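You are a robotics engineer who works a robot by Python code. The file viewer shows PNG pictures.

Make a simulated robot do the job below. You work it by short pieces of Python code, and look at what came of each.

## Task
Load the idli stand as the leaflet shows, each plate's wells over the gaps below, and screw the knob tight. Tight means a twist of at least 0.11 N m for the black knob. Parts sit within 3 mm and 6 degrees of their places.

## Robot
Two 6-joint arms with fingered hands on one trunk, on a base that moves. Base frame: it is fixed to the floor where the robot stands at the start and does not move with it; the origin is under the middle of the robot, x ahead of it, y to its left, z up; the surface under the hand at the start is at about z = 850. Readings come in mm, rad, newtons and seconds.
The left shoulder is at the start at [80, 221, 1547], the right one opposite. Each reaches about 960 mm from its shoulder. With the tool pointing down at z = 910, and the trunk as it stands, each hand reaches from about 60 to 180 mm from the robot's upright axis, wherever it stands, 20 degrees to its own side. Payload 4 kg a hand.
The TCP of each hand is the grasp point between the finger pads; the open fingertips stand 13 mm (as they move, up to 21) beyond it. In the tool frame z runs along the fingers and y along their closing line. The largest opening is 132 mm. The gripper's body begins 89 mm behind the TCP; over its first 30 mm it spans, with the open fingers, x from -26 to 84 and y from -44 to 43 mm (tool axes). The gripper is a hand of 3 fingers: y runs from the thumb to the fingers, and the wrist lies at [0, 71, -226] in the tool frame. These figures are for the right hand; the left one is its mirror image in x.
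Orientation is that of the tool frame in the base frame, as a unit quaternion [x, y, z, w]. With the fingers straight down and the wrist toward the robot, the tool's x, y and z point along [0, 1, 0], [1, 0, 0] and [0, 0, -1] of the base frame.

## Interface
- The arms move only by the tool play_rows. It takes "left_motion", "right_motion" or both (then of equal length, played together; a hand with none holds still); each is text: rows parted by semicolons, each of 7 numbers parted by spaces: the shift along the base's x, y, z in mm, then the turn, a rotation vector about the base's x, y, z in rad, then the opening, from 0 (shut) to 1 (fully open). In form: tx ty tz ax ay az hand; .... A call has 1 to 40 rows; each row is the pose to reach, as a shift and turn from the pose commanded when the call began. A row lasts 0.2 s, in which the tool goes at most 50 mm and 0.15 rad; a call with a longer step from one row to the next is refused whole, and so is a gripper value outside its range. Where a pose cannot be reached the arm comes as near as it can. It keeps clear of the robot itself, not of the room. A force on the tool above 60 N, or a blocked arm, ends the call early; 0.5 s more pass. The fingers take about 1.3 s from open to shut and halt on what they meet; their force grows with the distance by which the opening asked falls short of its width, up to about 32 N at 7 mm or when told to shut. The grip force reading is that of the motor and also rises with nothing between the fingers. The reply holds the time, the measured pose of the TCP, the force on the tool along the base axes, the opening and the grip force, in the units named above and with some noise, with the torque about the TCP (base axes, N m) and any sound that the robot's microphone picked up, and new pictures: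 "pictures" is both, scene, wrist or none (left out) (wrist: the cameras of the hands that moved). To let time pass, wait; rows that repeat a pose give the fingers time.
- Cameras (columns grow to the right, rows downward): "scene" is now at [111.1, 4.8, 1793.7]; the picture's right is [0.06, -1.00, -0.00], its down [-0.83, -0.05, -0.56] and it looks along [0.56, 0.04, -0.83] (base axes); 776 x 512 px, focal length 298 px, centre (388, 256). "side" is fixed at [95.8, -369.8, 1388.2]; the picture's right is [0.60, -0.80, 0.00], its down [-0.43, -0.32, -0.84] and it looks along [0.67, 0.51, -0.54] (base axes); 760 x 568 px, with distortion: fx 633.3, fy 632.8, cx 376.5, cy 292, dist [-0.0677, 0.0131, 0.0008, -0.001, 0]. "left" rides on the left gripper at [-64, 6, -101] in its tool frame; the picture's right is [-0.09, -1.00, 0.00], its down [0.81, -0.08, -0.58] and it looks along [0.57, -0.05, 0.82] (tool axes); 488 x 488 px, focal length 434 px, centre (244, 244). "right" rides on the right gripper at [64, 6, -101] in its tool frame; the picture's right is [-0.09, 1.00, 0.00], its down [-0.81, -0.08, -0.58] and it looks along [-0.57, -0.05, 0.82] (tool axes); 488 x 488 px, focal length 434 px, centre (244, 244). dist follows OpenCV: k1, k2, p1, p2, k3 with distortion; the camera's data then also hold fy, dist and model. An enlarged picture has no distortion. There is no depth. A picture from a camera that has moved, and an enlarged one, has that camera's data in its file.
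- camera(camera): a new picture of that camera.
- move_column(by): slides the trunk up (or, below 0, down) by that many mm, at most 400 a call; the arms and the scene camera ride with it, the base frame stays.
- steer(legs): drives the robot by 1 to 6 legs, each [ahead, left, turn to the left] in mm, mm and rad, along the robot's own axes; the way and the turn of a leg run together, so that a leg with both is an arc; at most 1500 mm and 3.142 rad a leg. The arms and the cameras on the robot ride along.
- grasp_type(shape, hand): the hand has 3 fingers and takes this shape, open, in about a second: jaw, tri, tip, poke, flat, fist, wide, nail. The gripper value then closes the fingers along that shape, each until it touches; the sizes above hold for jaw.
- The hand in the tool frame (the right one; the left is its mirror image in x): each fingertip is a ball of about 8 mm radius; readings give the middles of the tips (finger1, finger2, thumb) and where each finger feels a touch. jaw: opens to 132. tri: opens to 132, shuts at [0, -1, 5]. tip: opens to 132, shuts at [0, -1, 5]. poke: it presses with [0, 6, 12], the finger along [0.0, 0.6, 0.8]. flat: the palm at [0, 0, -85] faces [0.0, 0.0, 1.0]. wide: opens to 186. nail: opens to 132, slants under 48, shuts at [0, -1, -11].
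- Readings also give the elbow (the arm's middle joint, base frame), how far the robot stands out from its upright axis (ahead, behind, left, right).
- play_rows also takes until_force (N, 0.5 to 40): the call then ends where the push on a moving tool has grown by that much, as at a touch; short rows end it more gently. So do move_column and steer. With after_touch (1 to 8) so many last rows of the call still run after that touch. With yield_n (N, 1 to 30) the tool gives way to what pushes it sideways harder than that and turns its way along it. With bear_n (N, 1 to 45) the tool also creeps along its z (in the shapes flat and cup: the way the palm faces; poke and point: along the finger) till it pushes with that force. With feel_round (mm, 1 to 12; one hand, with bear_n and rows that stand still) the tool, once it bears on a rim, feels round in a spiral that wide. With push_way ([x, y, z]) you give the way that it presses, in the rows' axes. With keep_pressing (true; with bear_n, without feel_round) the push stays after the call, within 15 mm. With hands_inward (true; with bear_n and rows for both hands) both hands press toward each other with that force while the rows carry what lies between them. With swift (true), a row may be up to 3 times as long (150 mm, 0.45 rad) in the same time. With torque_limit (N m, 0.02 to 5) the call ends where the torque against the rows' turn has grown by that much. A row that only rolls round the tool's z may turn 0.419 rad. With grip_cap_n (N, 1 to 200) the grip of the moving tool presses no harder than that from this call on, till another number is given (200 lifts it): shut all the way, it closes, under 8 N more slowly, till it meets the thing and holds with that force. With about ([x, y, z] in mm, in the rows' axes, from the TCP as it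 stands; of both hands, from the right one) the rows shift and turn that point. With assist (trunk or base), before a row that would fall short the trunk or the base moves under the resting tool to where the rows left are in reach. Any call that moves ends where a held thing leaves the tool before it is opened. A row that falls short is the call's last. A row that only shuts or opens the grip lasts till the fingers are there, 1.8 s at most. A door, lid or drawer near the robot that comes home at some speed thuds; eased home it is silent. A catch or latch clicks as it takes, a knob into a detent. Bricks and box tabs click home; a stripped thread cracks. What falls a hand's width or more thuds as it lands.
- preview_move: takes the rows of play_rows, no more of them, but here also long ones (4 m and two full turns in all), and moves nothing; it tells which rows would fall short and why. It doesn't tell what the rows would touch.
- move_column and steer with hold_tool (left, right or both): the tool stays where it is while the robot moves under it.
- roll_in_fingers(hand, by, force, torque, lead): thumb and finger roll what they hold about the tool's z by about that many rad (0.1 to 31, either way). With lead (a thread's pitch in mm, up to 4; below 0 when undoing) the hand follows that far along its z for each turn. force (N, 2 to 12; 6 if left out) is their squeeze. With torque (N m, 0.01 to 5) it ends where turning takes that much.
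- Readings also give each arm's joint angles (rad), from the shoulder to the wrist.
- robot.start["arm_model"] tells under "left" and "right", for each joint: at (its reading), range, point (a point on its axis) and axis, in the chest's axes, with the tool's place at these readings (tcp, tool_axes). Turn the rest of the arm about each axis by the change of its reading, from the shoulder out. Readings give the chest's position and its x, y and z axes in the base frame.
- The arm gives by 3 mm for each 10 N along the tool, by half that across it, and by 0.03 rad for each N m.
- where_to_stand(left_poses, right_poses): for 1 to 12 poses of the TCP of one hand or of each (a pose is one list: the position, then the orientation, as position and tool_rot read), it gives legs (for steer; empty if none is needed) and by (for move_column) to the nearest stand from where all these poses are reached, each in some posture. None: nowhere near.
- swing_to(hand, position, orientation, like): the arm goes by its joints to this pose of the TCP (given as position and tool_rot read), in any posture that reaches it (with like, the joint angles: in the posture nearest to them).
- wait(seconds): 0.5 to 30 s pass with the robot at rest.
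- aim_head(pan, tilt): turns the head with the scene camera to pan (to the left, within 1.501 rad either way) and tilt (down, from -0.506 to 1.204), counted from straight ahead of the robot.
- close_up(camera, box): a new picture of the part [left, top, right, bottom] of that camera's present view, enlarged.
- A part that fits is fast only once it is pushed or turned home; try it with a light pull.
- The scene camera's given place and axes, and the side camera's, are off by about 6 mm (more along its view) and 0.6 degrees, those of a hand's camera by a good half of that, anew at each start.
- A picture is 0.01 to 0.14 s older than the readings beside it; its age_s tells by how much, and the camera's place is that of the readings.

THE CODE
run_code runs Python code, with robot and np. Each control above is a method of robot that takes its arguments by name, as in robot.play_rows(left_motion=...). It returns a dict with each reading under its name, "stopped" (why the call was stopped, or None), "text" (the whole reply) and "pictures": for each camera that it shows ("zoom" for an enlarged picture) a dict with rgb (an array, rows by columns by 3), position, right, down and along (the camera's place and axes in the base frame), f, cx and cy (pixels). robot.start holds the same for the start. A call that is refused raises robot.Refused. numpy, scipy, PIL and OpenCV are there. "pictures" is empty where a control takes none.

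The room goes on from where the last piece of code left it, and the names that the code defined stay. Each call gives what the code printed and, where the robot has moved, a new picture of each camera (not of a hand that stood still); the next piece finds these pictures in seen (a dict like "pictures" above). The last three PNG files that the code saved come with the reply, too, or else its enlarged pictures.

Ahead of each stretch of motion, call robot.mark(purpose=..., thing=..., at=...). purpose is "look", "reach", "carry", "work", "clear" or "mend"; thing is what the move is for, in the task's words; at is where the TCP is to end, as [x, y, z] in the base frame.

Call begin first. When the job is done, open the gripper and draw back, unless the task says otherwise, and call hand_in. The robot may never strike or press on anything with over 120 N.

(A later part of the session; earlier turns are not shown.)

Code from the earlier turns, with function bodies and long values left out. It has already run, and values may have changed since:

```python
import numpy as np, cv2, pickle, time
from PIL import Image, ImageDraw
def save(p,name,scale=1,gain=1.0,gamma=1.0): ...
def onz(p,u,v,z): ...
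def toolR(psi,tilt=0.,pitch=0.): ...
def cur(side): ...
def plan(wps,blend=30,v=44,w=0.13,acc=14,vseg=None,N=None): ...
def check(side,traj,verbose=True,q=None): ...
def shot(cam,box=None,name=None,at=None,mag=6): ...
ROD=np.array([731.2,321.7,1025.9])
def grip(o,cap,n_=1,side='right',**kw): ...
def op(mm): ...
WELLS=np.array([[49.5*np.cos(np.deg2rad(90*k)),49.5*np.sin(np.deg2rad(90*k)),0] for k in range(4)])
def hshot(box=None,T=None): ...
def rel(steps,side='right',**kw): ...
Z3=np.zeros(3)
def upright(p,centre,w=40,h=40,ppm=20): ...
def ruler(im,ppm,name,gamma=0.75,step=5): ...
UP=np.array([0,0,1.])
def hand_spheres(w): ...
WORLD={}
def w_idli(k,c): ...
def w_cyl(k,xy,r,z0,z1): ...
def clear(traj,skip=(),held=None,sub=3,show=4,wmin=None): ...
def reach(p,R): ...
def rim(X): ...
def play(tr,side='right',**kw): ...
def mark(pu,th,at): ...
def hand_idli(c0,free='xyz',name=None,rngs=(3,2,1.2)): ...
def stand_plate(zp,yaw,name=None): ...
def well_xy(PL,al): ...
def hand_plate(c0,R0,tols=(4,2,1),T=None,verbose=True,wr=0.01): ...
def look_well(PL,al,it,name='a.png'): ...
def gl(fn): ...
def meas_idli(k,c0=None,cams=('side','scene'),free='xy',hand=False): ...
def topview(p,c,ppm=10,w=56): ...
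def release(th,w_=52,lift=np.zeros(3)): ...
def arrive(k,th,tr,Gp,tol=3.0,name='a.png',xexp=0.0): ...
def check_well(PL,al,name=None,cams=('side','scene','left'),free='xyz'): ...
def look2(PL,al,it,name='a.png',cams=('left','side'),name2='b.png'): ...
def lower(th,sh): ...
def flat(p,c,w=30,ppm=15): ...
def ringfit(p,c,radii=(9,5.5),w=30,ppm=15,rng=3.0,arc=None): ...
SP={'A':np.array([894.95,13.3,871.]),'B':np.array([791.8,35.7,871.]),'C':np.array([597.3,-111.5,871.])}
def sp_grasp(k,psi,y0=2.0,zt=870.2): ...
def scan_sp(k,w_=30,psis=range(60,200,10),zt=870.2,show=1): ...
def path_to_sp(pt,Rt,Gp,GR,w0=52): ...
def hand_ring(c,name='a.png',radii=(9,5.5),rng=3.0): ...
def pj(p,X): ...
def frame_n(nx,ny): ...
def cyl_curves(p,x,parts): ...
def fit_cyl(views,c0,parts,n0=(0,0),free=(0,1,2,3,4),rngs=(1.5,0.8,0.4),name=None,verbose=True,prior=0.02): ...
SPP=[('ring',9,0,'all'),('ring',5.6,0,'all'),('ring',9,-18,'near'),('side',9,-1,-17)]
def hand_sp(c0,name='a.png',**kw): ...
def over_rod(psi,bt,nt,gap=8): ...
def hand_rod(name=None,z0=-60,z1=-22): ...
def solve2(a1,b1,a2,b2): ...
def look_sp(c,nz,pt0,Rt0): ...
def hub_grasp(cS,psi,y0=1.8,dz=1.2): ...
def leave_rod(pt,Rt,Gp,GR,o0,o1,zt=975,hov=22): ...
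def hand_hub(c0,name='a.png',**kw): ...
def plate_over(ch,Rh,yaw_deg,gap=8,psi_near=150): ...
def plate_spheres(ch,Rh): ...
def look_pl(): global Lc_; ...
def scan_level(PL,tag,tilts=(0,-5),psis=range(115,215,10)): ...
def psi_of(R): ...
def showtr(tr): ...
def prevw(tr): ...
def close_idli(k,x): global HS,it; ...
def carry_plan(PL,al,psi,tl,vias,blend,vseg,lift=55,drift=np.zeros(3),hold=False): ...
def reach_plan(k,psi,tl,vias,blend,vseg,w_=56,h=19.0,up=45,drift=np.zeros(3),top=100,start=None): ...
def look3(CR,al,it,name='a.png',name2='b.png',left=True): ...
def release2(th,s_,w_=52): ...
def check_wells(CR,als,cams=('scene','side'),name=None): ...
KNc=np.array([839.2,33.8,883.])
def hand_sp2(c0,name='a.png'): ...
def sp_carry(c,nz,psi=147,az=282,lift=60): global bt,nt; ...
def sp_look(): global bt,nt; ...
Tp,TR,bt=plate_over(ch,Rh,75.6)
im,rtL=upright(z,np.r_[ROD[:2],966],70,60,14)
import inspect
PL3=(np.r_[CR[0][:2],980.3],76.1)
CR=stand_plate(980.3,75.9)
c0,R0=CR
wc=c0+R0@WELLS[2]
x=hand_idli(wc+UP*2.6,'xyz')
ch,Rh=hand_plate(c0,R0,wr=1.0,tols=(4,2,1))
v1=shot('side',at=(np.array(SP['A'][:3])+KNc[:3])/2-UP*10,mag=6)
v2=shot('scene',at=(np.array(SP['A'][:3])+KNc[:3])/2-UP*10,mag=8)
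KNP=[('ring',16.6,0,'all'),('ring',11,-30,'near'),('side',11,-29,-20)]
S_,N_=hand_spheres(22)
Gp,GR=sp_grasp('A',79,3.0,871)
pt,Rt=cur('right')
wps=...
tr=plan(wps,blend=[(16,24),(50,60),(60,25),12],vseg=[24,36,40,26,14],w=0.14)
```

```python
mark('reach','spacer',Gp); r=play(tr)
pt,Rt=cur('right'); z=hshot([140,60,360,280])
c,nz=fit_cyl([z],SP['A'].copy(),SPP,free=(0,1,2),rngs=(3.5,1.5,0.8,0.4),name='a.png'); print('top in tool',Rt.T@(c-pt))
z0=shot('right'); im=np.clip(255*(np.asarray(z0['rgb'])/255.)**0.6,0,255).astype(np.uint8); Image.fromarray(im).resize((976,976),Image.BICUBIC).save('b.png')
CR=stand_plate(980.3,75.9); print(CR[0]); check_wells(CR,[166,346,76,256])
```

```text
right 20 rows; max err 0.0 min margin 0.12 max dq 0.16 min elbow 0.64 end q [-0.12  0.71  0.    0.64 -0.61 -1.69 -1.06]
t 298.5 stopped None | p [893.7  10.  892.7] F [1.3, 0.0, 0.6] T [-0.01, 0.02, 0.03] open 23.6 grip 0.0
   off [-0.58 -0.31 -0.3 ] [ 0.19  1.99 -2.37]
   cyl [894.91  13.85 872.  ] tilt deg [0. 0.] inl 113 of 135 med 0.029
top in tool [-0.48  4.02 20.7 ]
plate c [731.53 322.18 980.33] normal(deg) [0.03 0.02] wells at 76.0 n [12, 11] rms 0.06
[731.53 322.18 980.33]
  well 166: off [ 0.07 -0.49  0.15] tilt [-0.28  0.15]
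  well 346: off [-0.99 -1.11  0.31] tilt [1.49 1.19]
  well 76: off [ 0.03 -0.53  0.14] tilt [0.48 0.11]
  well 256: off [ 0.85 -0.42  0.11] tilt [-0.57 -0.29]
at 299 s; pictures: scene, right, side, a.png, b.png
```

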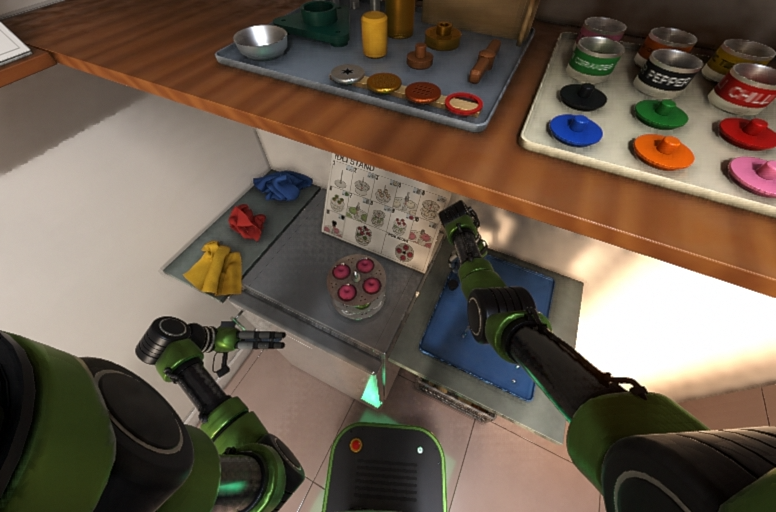

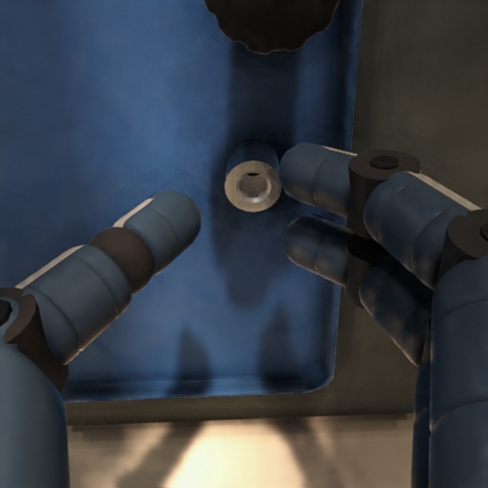

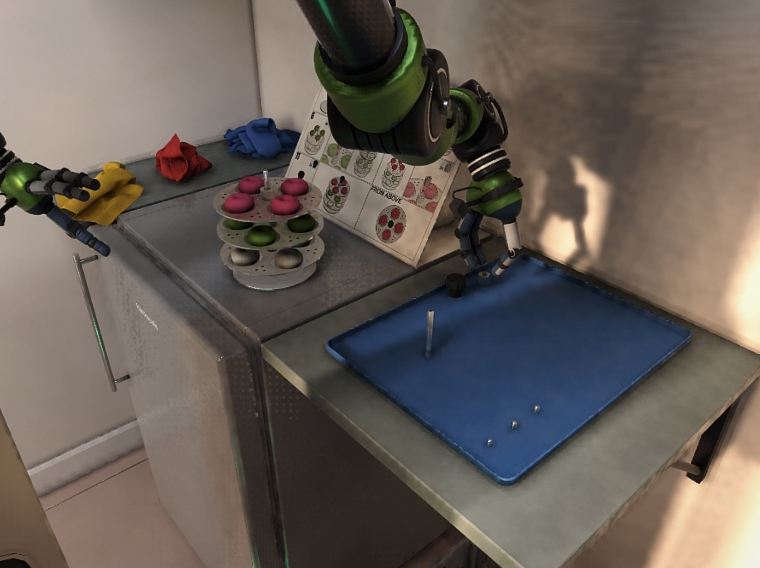

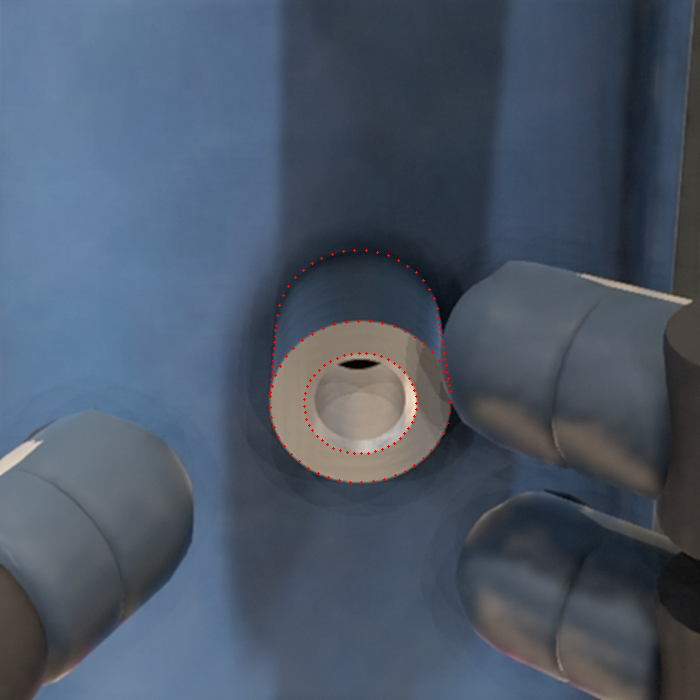

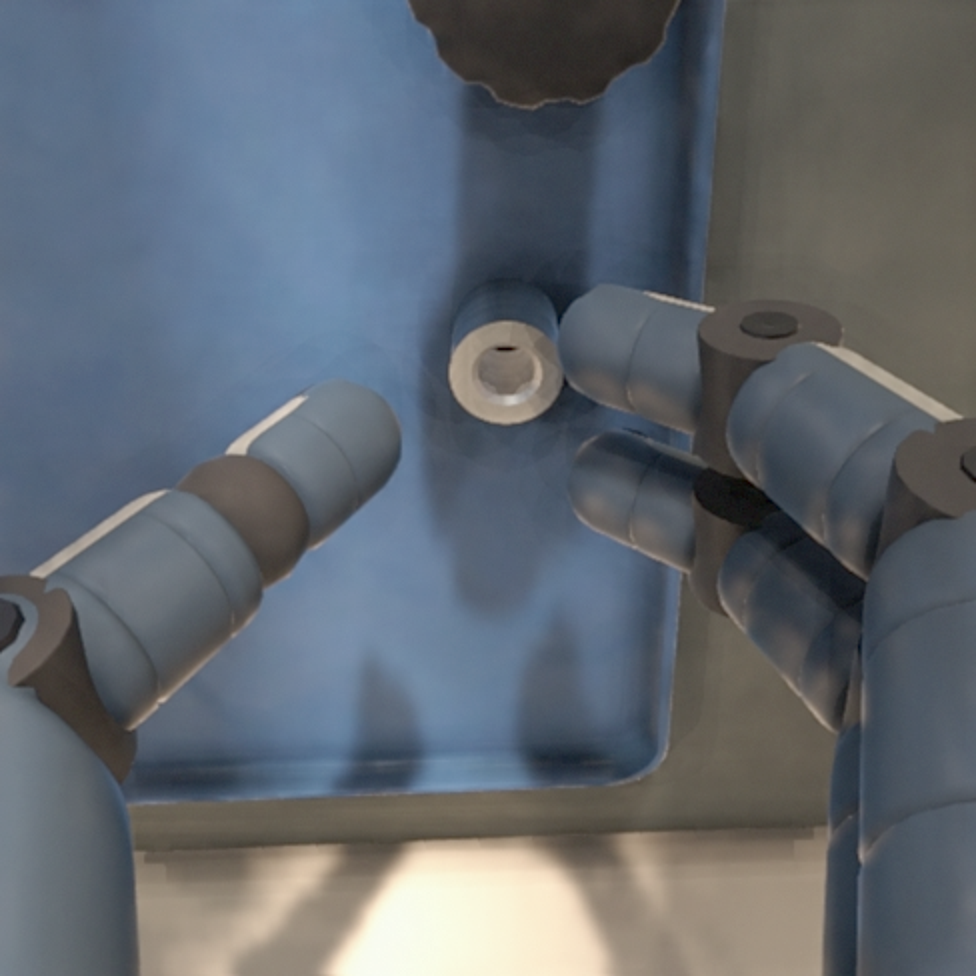

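```python
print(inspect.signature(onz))
for uv in [(721,50),(709,250),(677,650),(692,250),(680,250)]:
    X=onz(z0,np.array(uv)/2.,863.0) if True else None
    print(uv,X,Rt.T@(X-pt))
print(r['right_fingertips'] if 'right_fingertips' in r else [k for k in r if k.startswith('right')])
clear([(pt,Rt,op(23.6)),(pt+Rt@np.array([-0.4,0.6,20.5]),Rt,op(23.6))],skip=('floor',),sub=8,show=4)
```

```text
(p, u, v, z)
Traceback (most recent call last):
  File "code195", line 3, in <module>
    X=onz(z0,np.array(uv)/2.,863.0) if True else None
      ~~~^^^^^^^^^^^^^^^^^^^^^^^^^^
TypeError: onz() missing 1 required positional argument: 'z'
at 299 s; pictures: none, as the robot has not moved
```

```python
for uv in [(721,50),(709,250),(677,650),(692,250),(680,250)]:
    X=onz(z0,uv[0]/2.,uv[1]/2.,863.0)
    print(uv,X,Rt.T@(X-pt))
for k in r:
    if k.startswith('right') and ('tip' in k or 'finger' in k): print(k,r[k])
clear([(pt,Rt,op(23.6)),(pt+Rt@np.array([-0.4,0.6,20.5]),Rt,op(23.6))],skip=('floor',),sub=8,show=4)
```

```text
(721, 50) [859.32  53.88 863.  ] [42.14 36.42 29.78]
(709, 250) [886.83  48.16 863.  ] [14.05 36.13 29.72]
(677, 650) [972.15  28.72 863.  ] [-73.42  33.53  29.55]
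(692, 250) [886.08  45.64 863.  ] [14.3  33.5  29.72]
(680, 250) [885.54  43.86 863.  ] [14.48 31.65 29.72]
right_fingertips [[12.1, 18.5, 4.7], [-11.6, 20.4, 5.2], [0.5, -22.0, 3.8]]
   clear: rim-f2tip 2.7 @1.0; spA-f2tip 3.5 @0.8; knob-f1tip 21.5 @0.2; leaflet-wrist 25.8 @1.0
at 299 s; pictures: none, as the robot has not moved
```

```python
sh=Rt@np.array([-0.35,1.0,20.6]); mark('reach','spacer',pt+sh)
r=rel([(sh*[1,1,0.25],Z3,op(22)),(sh*[1,1,0.55],Z3,op(22)),(sh*[1,1,0.85],Z3,op(22)),(sh,Z3,op(22))],until_force=2.5)
pt,Rt=cur('right'); z=hshot([180,140,320,280])
c,nz=fit_cyl([z],c,SPP,free=(0,1,2),rngs=(3.0,1.5,0.8,0.4),name='a.png'); print('top in tool',Rt.T@(c-pt))
```

```text
t 300.0 stopped None | p [894.7  11.5 870.4] F [-0.1, -0.4, 0.2] T [-0.02, -0.01, -0.01] open 23.6 grip 0.1
   cyl [895.04  14.09 871.22] tilt deg [0. 0.] inl 126 of 139 med 0.018
top in tool [ 0.16  2.61 -0.83]
at 300 s; pictures: scene, right, side, a.png
```

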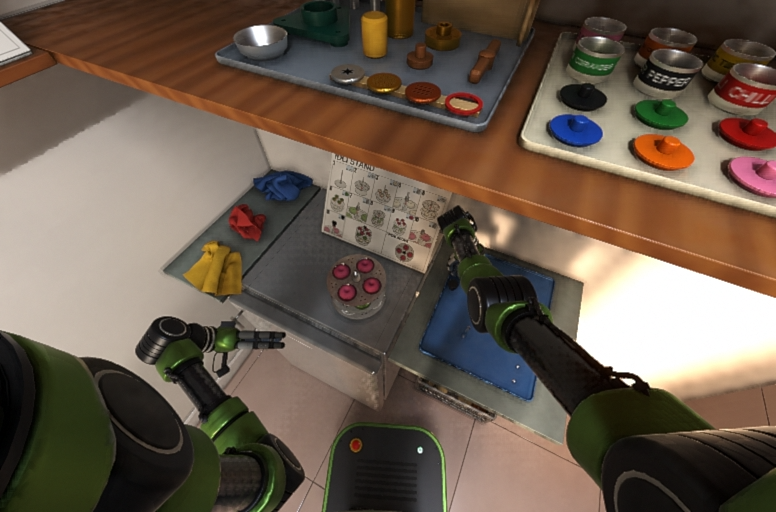

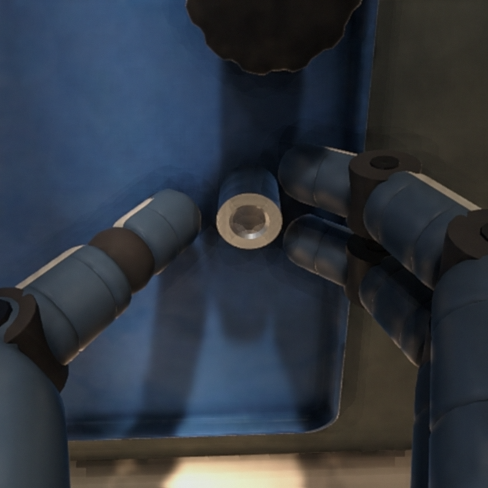

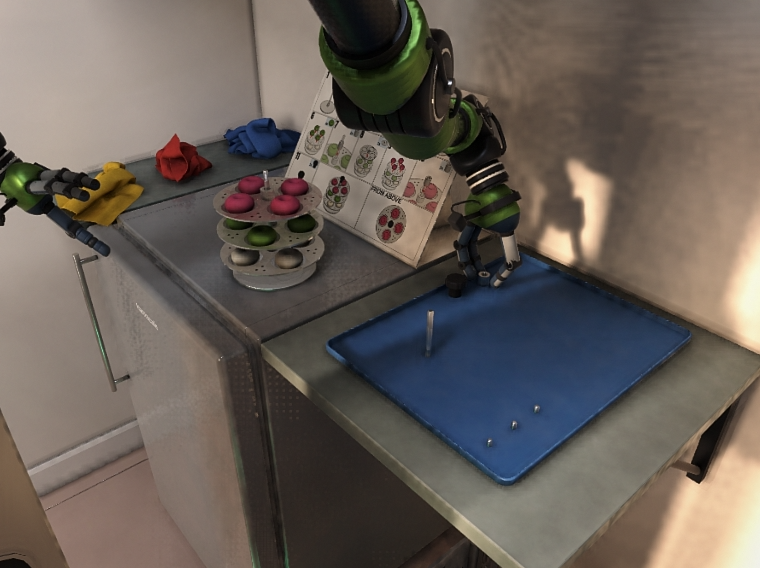

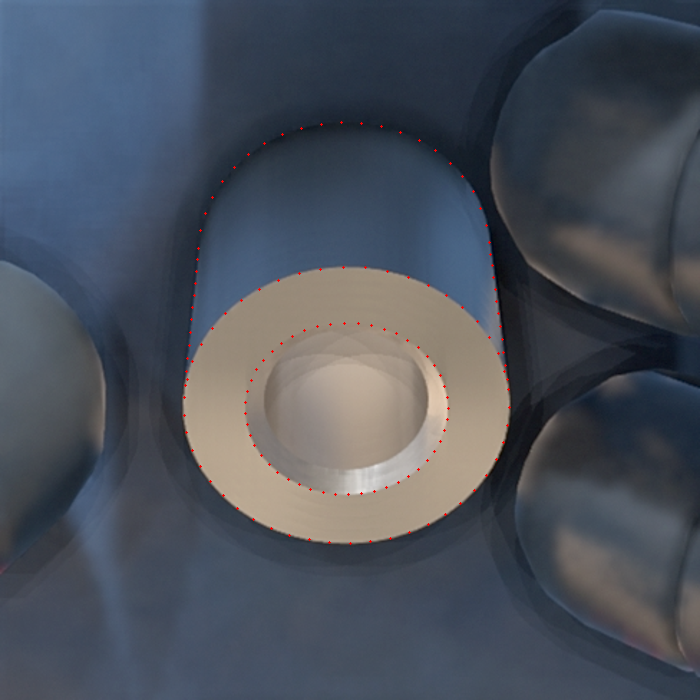

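```python
r=grip(0,4.5,2)
c,nz=hand_sp2(c); WORLD.pop('spA',None)
tr,Tp=sp_carry(c,nz,psi=147); showtr(tr); prevw(tr)
```

```text
t 301.1 stopped None | p [894.7  11.4 870.7] F [-0.2, 0.1, 0.3] T [-0.03, 0.02, 0.0] open 8.7 grip 3.4
    left_mean force: [-0.04, -0.2, 0.01]
    right_mean force: [0.14, 0.02, 0.3]
    right_touch: [[6.7, 10.2, 4.7], [-5.4, 10.8, 4.6], [2.1, -5.0, 4.1]]
   tips [[11.5, 14.7, 5.9], [-11.7, 12.9, 5.1], [0.7, -12.0, 3.8]]
   cyl [895.25  15.43 871.32] tilt deg [-0.75  1.55] inl 116 of 131 med 0.016
   top in tool [ 0.24  4.06 -0.62] bottom [-0.13  3.63 17.38]
   clear: rod-held 4.9 @15.0; knob-f1nail 32.9 @0.0; P3hub-held 35.6 @15.0; I3b-thnail 43.8 @15.0
   clear: rim-f2tip 13.0 @0.0; knob-f1tip 21.4 @0.0; leaflet-wrist 28.1 @0.0; knobneck-f1tip 28.1 @0.0
right 18 rows; max err 0.0 min margin 0.15 max dq 0.17 min elbow 0.52 end q [-0.74  0.57  0.    1.36 -0.7  -1.81 -1.87]
[894.7   11.4  878.88] 79 0
[894.7   11.4  899.53] 79 0
[890.21  17.74 923.6 ] 81 0
[880.68  31.22 940.95] 86 0
[869.01  47.72 954.95] 92 0
[855.03  67.48 968.44] 99 0
[841.05  87.25 981.75] 106 0
[827.06 107.02 995.06] 113 0
[ 813.08  126.79 1008.36] 120 0
[ 799.09  146.57 1021.67] 127 0
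[ 784.87  167.42 1034.98] 134 0
[ 770.26  192.83 1047.51] 141 0
[ 756.61  224.48 1056.92] 146 0
[ 747.76  258.31 1059.18] 147 0
[ 742.55  282.8  1059.17] 147 0
[ 739.32  298.01 1057.4 ] 147 0
[ 736.31  312.15 1052.96] 147 0
[ 734.71  319.68 1050.18] 147 0
every row is in reach
at 301 s; pictures: scene, right, side, a.png
```

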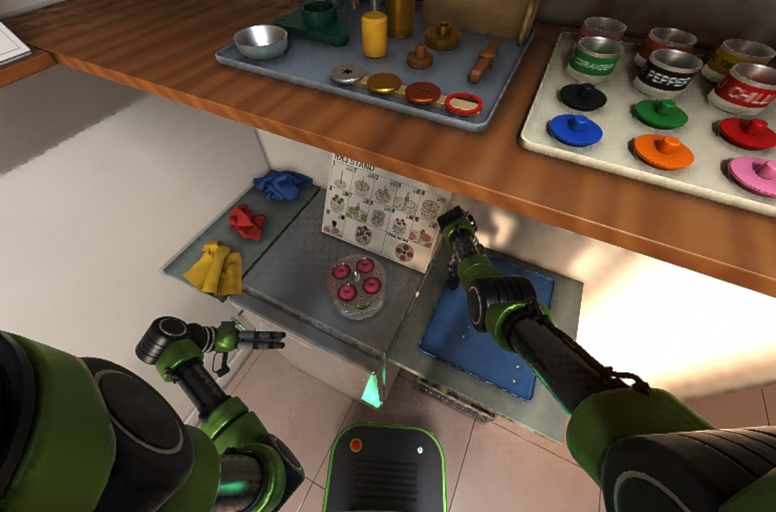

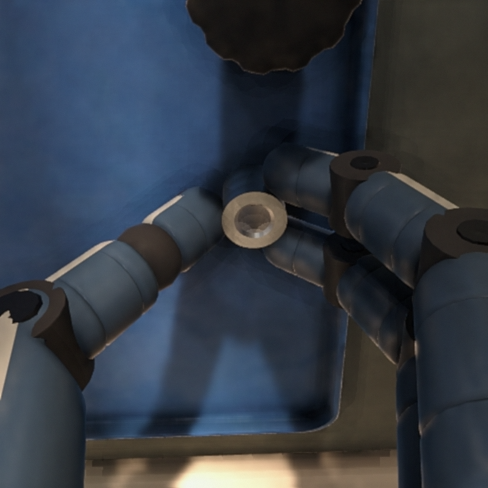

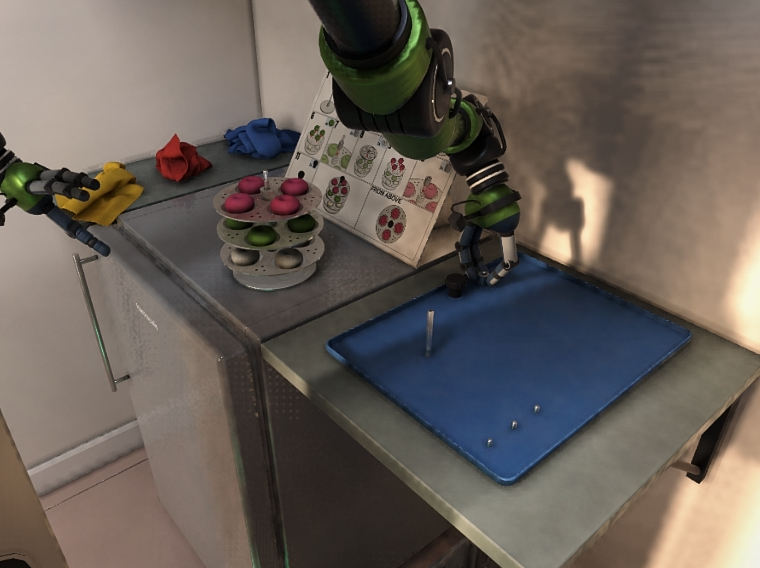

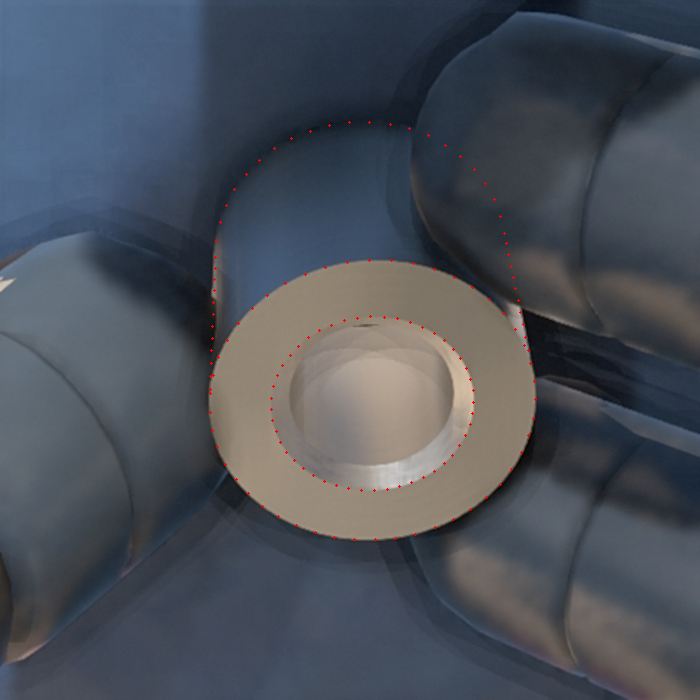

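```python
mark('carry','spacer',Tp); r=play(tr)
c,nz,lat,e_=sp_look()
```

```text
right 18 rows; max err 0.0 min margin 0.15 max dq 0.17 min elbow 0.52 end q [-0.74  0.57  0.    1.36 -0.7  -1.81 -1.87]
t 305.2 stopped None | p [ 732.8  318.2 1051.4] F [-0.5, -0.6, -0.1] T [-0.01, -0.03, 0.03] open 8.8 grip 4.6
    right_touch: [[6.9, 10.7, 5.1], [-6.8, 10.0, 5.7], [0.4, -4.8, 3.8]]
   off [-1.91 -1.48  1.22] [2.85 0.46 2.21]
   cyl [ 729.05  320.51 1052.32] tilt deg [0.31 0.52] inl 122 of 128 med 0.012
   top in tool [ 0.11  4.42 -0.81] bottom [-0.02  3.95 17.18]
   hand lat [-0.83  0.56  0.  ] rod - bottom -0.70  by reading [ 2.24  1.36 -8.43]
at 305 s; pictures: scene, right, side, a.png, b.png
```

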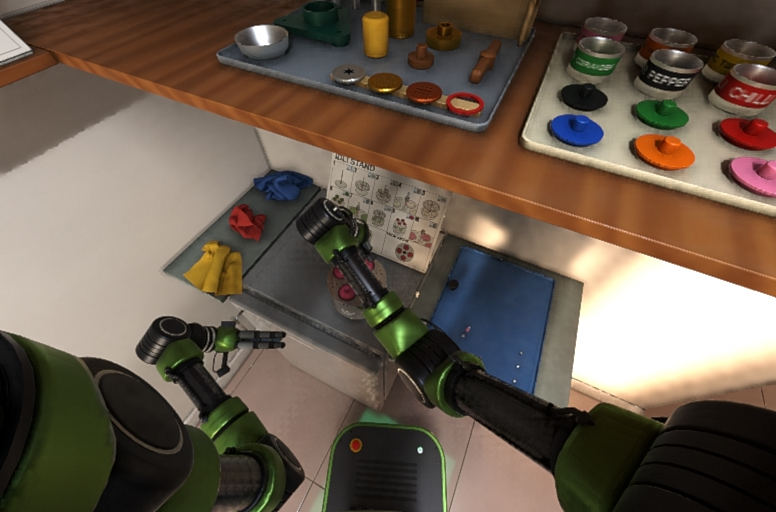

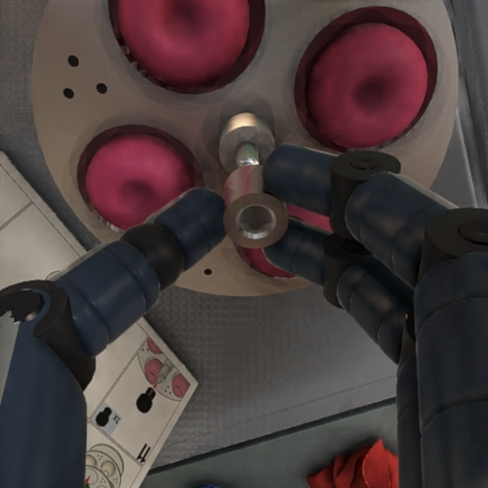

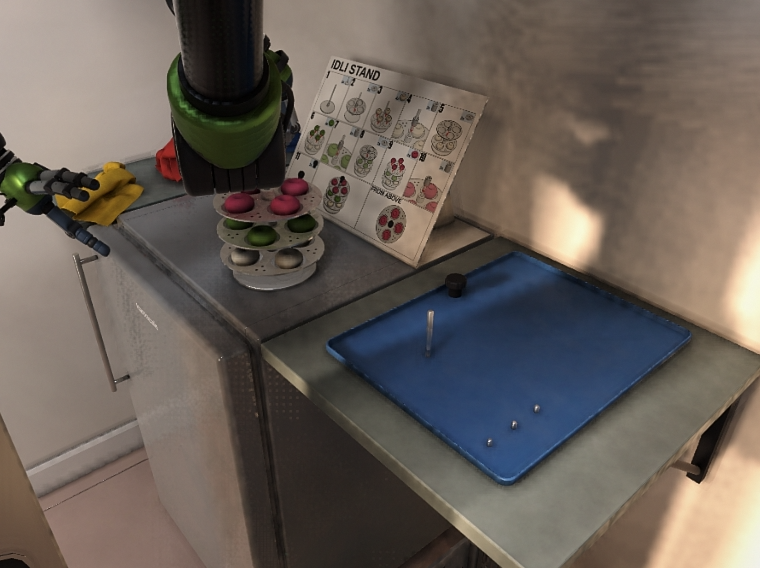

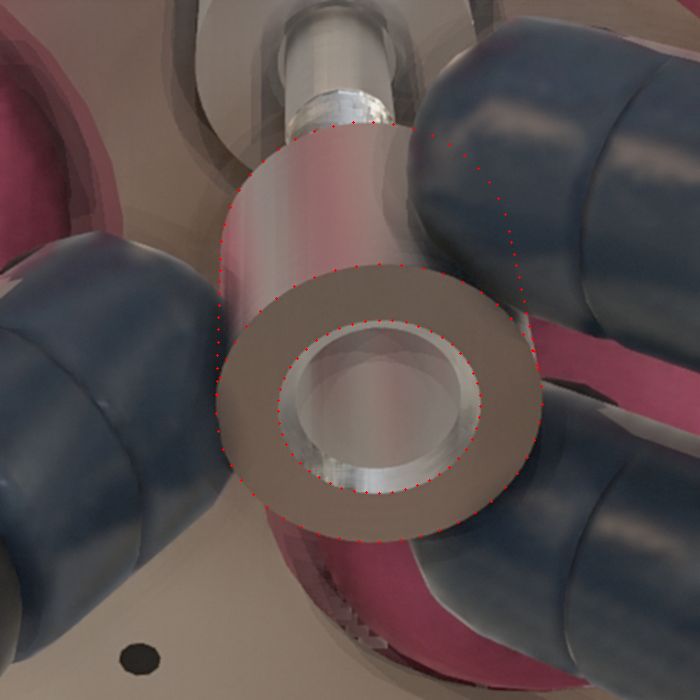

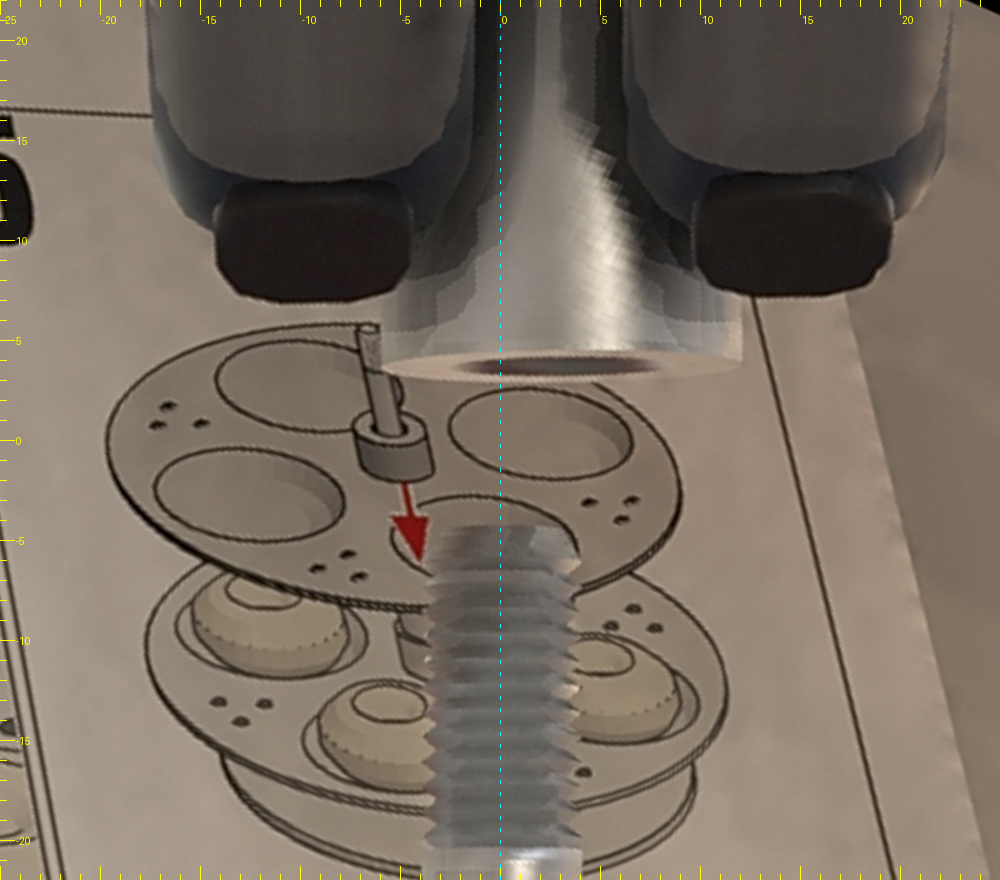

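```python
sh=solve2(lat,e_,rtL,-2.95)*0.85+UP*-4.2; print(sh)
pt,Rt=cur('right'); mark('carry','spacer',pt+sh)
r=rel([(sh*0.7,Z3,0),(sh,Z3,0)])
c,nz,lat,e_=sp_look()
```

```text
[ 1.9   1.74 -4.2 ]
t 306.1 stopped None | p [ 735.1  321.9 1047.9] F [0.6, -0.1, -1.0] T [-0.02, 0.04, 0.02] open 8.8 grip 4.3
    right_touch: [[7.5, 11.9, 4.7], [-6.1, 10.4, 5.5], [0.6, -4.7, 4.3]]
   cyl [ 731.35  324.21 1048.81] tilt deg [0.24 0.48] inl 122 of 127 med 0.012
   top in tool [ 0.1   4.42 -0.8 ] bottom [-0.02  3.96 17.2 ]
   hand lat [-0.82  0.57  0.  ] rod - bottom -0.90  by reading [-0.08 -2.36 -4.91]
at 306 s; pictures: scene, right, side, a.png, b.png
```

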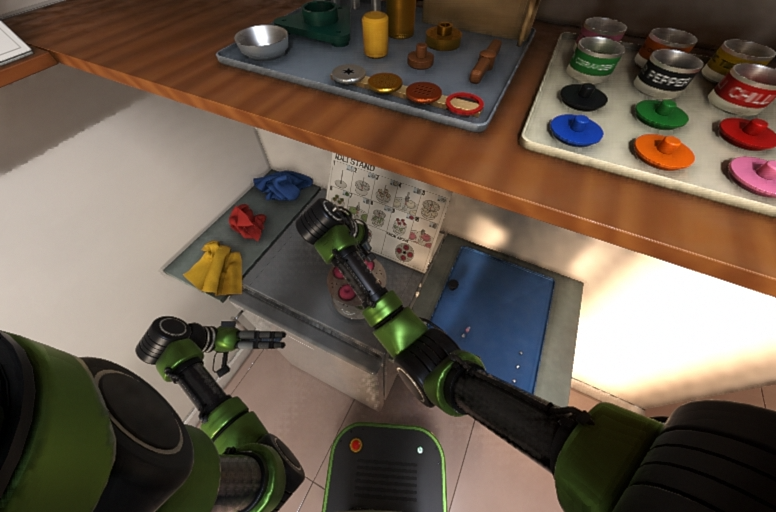

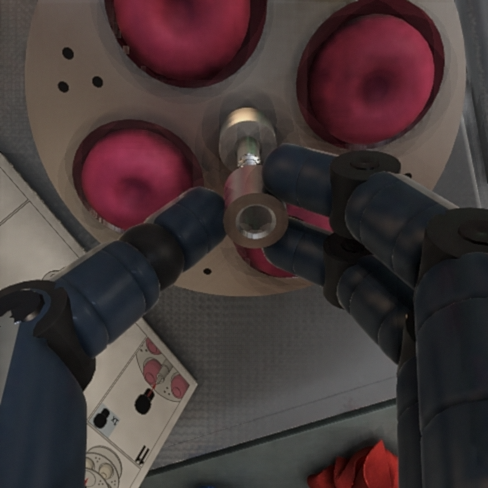

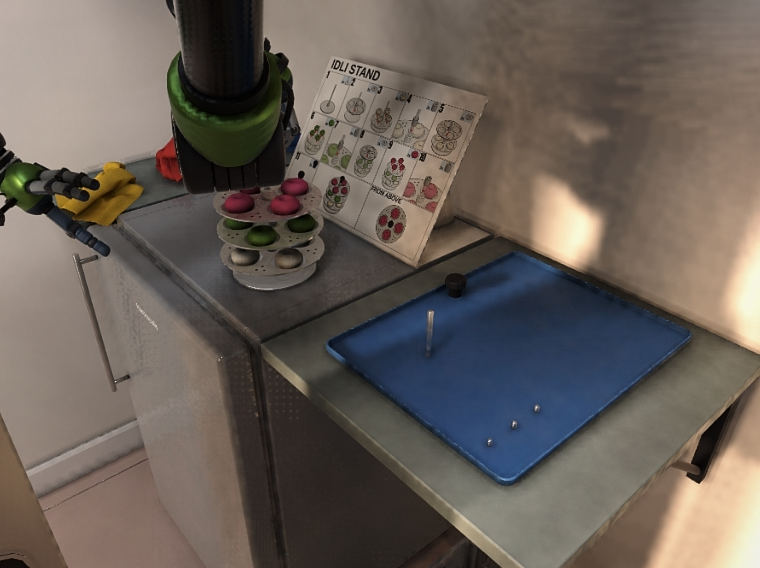

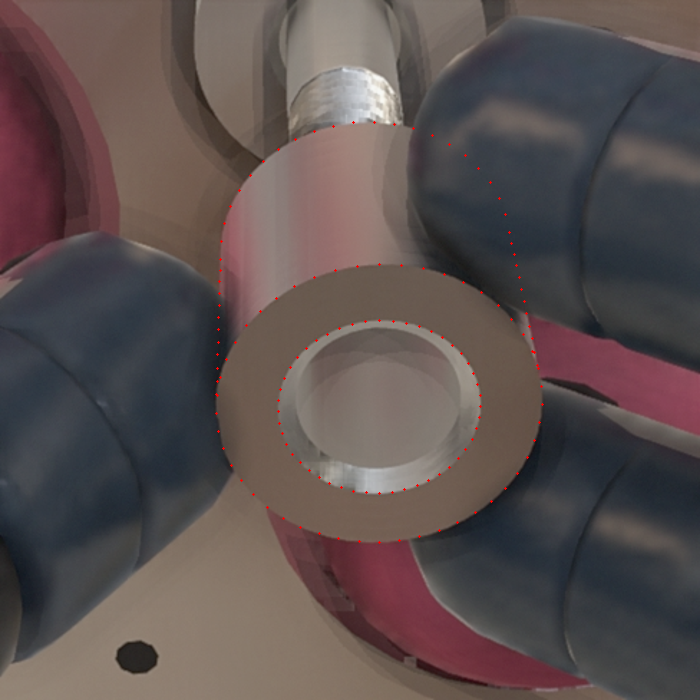

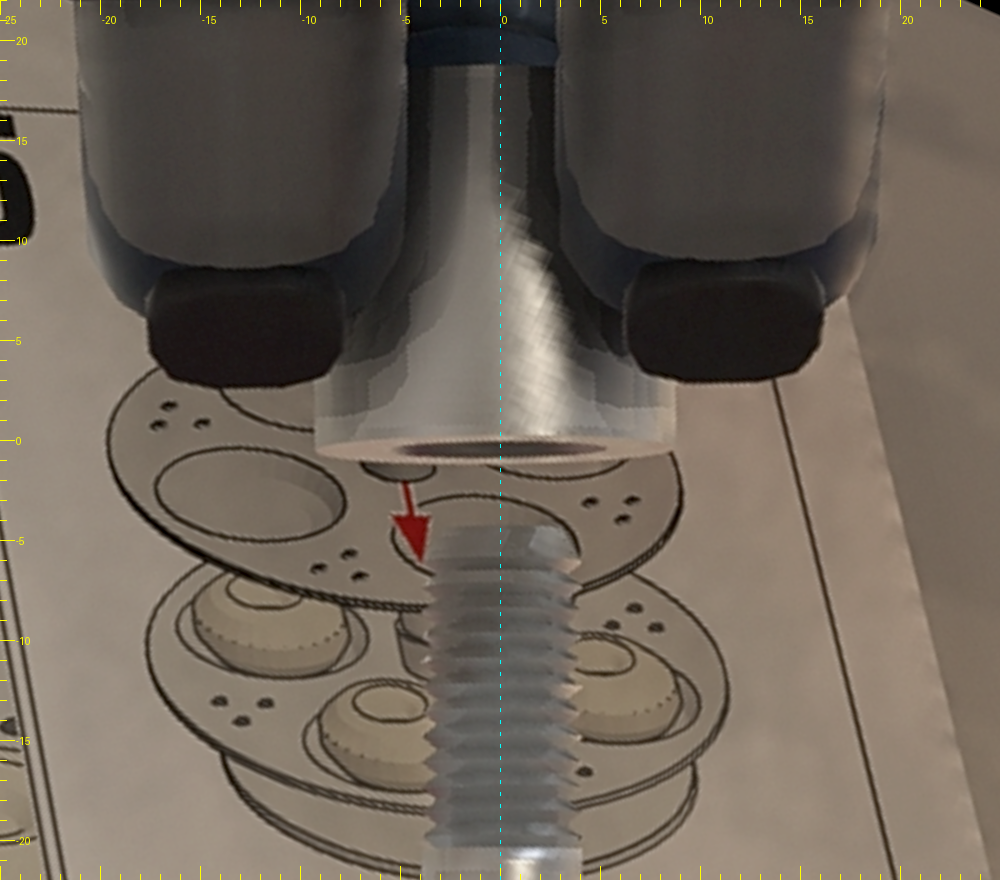

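```python
s2=solve2(lat,e_*0.7,rtL,0.2); pt,Rt=cur('right'); D=34.2
clear([(pt+s2+UP*-D,Rt,op(27)),(pt+s2+UP*-D,Rt,op(9))],skip=('rod','floor','P3hub'),show=4)
mark('carry','spacer',pt+s2+UP*-D)
r=rel([(s2*0.8+UP*-2.5,Z3,0),(s2+UP*-6,Z3,0),(s2+UP*-11,Z3,0),(s2+UP*-16,Z3,0),(s2+UP*-21,Z3,0),(s2+UP*-26,Z3,0),(s2+UP*-31,Z3,0),(s2+UP*-D,Z3,0)],until_force=2.5)
z=shot('left',at=ROD-UP*15,mag=6); im,_=upright(z,ROD-UP*18,50,44); ruler(im,20,'b.png')
pt,Rt=cur('right'); print(pt+Rt@bt)
```

```text
clear: I3b-thnail 5.5 @0.0; I3a-f1nail 10.7 @0.0; I3c-f2nail 13.6 @0.7; P3-thnail 17.2 @0.0
t 308.1 stopped None | p [ 736.3  320.2 1012.6] F [0.1, -1.6, -0.4] T [0.0, 0.01, 0.01] open 8.8 grip 4.4
    right_touch: [[6.8, 11.1, 4.6], [-5.7, 9.5, 5.0], [0.3, -4.9, 3.7]]
[732.45 322.35 995.51]
at 308 s; pictures: scene, right, side, b.png
```

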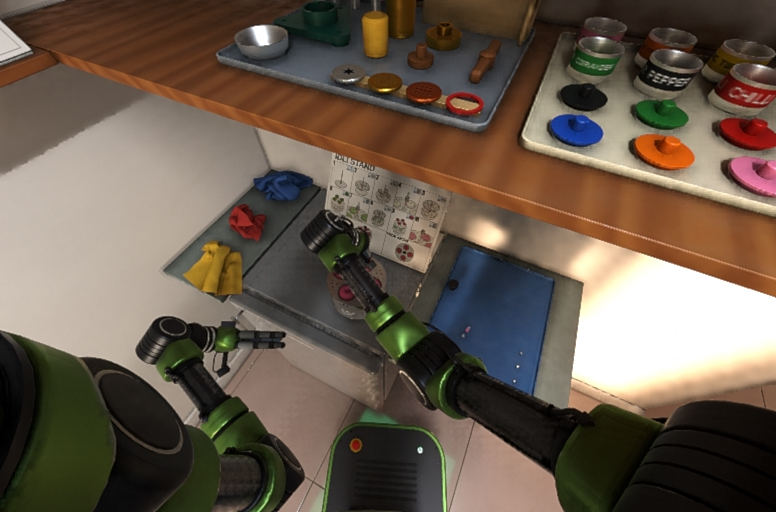

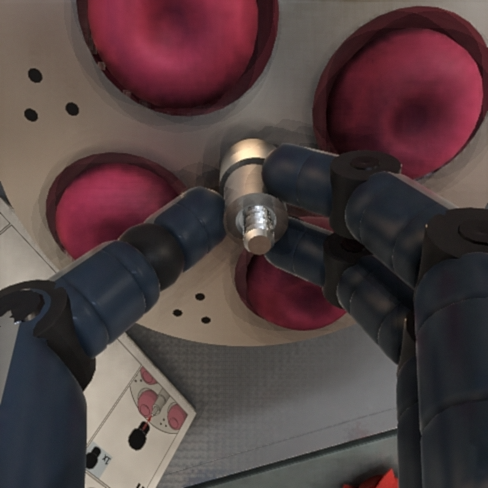

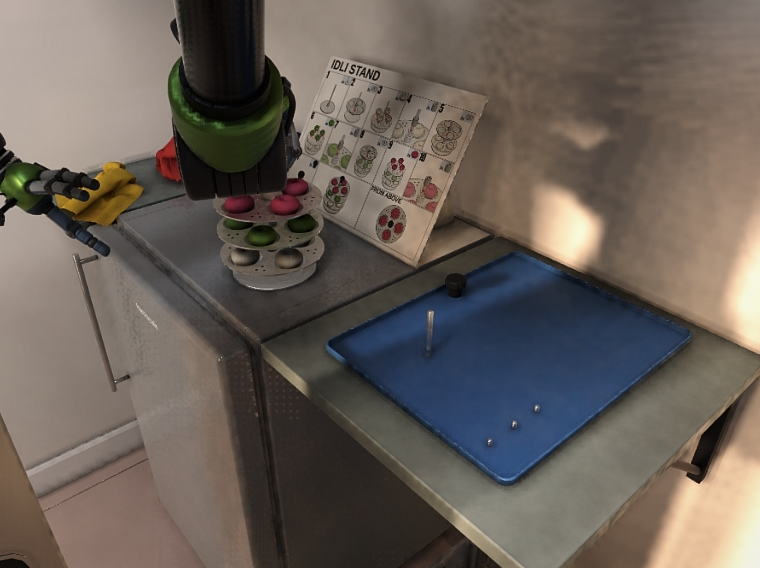

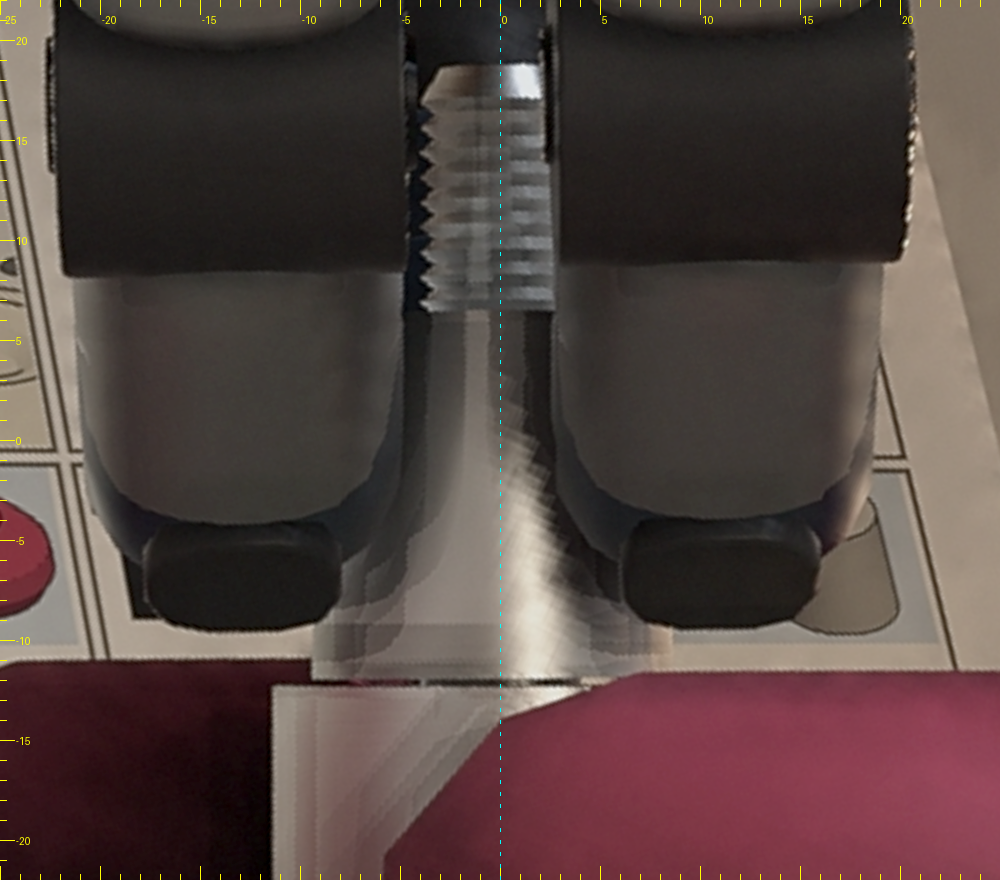

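```python
r=release('spacer',25)
w_cyl_sig=inspect.signature(w_cyl); print(w_cyl_sig)
v1=shot('side',at=np.array(KNc)-UP*14,mag=12); v2=shot('scene',at=np.array(KNc)-UP*14,mag=14)
im,rt_=upright(v1,np.array([840,33.8,868.]),50,44); im=np.clip(255*(np.asarray(im)/255.)**0.55,0,255).astype(np.uint8); 
try: ruler(im,20,'b.png')
except Exception as e: ruler(Image.fromarray(im),20,'b.png')
KNP=[('ring',16.8,-1.2,'far'),('side',17,-2,-9),('ring',11,-28,'near'),('side',11,-27,-20)]
cK,nK=fit_cyl([v1,v2],np.array([840,33.8,881.5]),KNP,free=(0,1,2),rngs=(2.5,1.5,0.8),name='a.png')
```

```text
t 309.3 stopped None | p [ 736.4  320.2 1012.6] F [0.3, -0.9, -0.4] T [-0.02, 0.0, -0.04] open 24.2 grip 0.1
    left_mean force: [-0.12, -0.13, 0.1]
    right_mean force: [-0.26, -0.22, -0.09]
(k, xy, r, z0, z1)
   cyl [840.23  33.84 880.96] tilt deg [0. 0.] inl 96 of 147 med 0.072
at 309 s; pictures: scene, right, side, b.png, a.png
```

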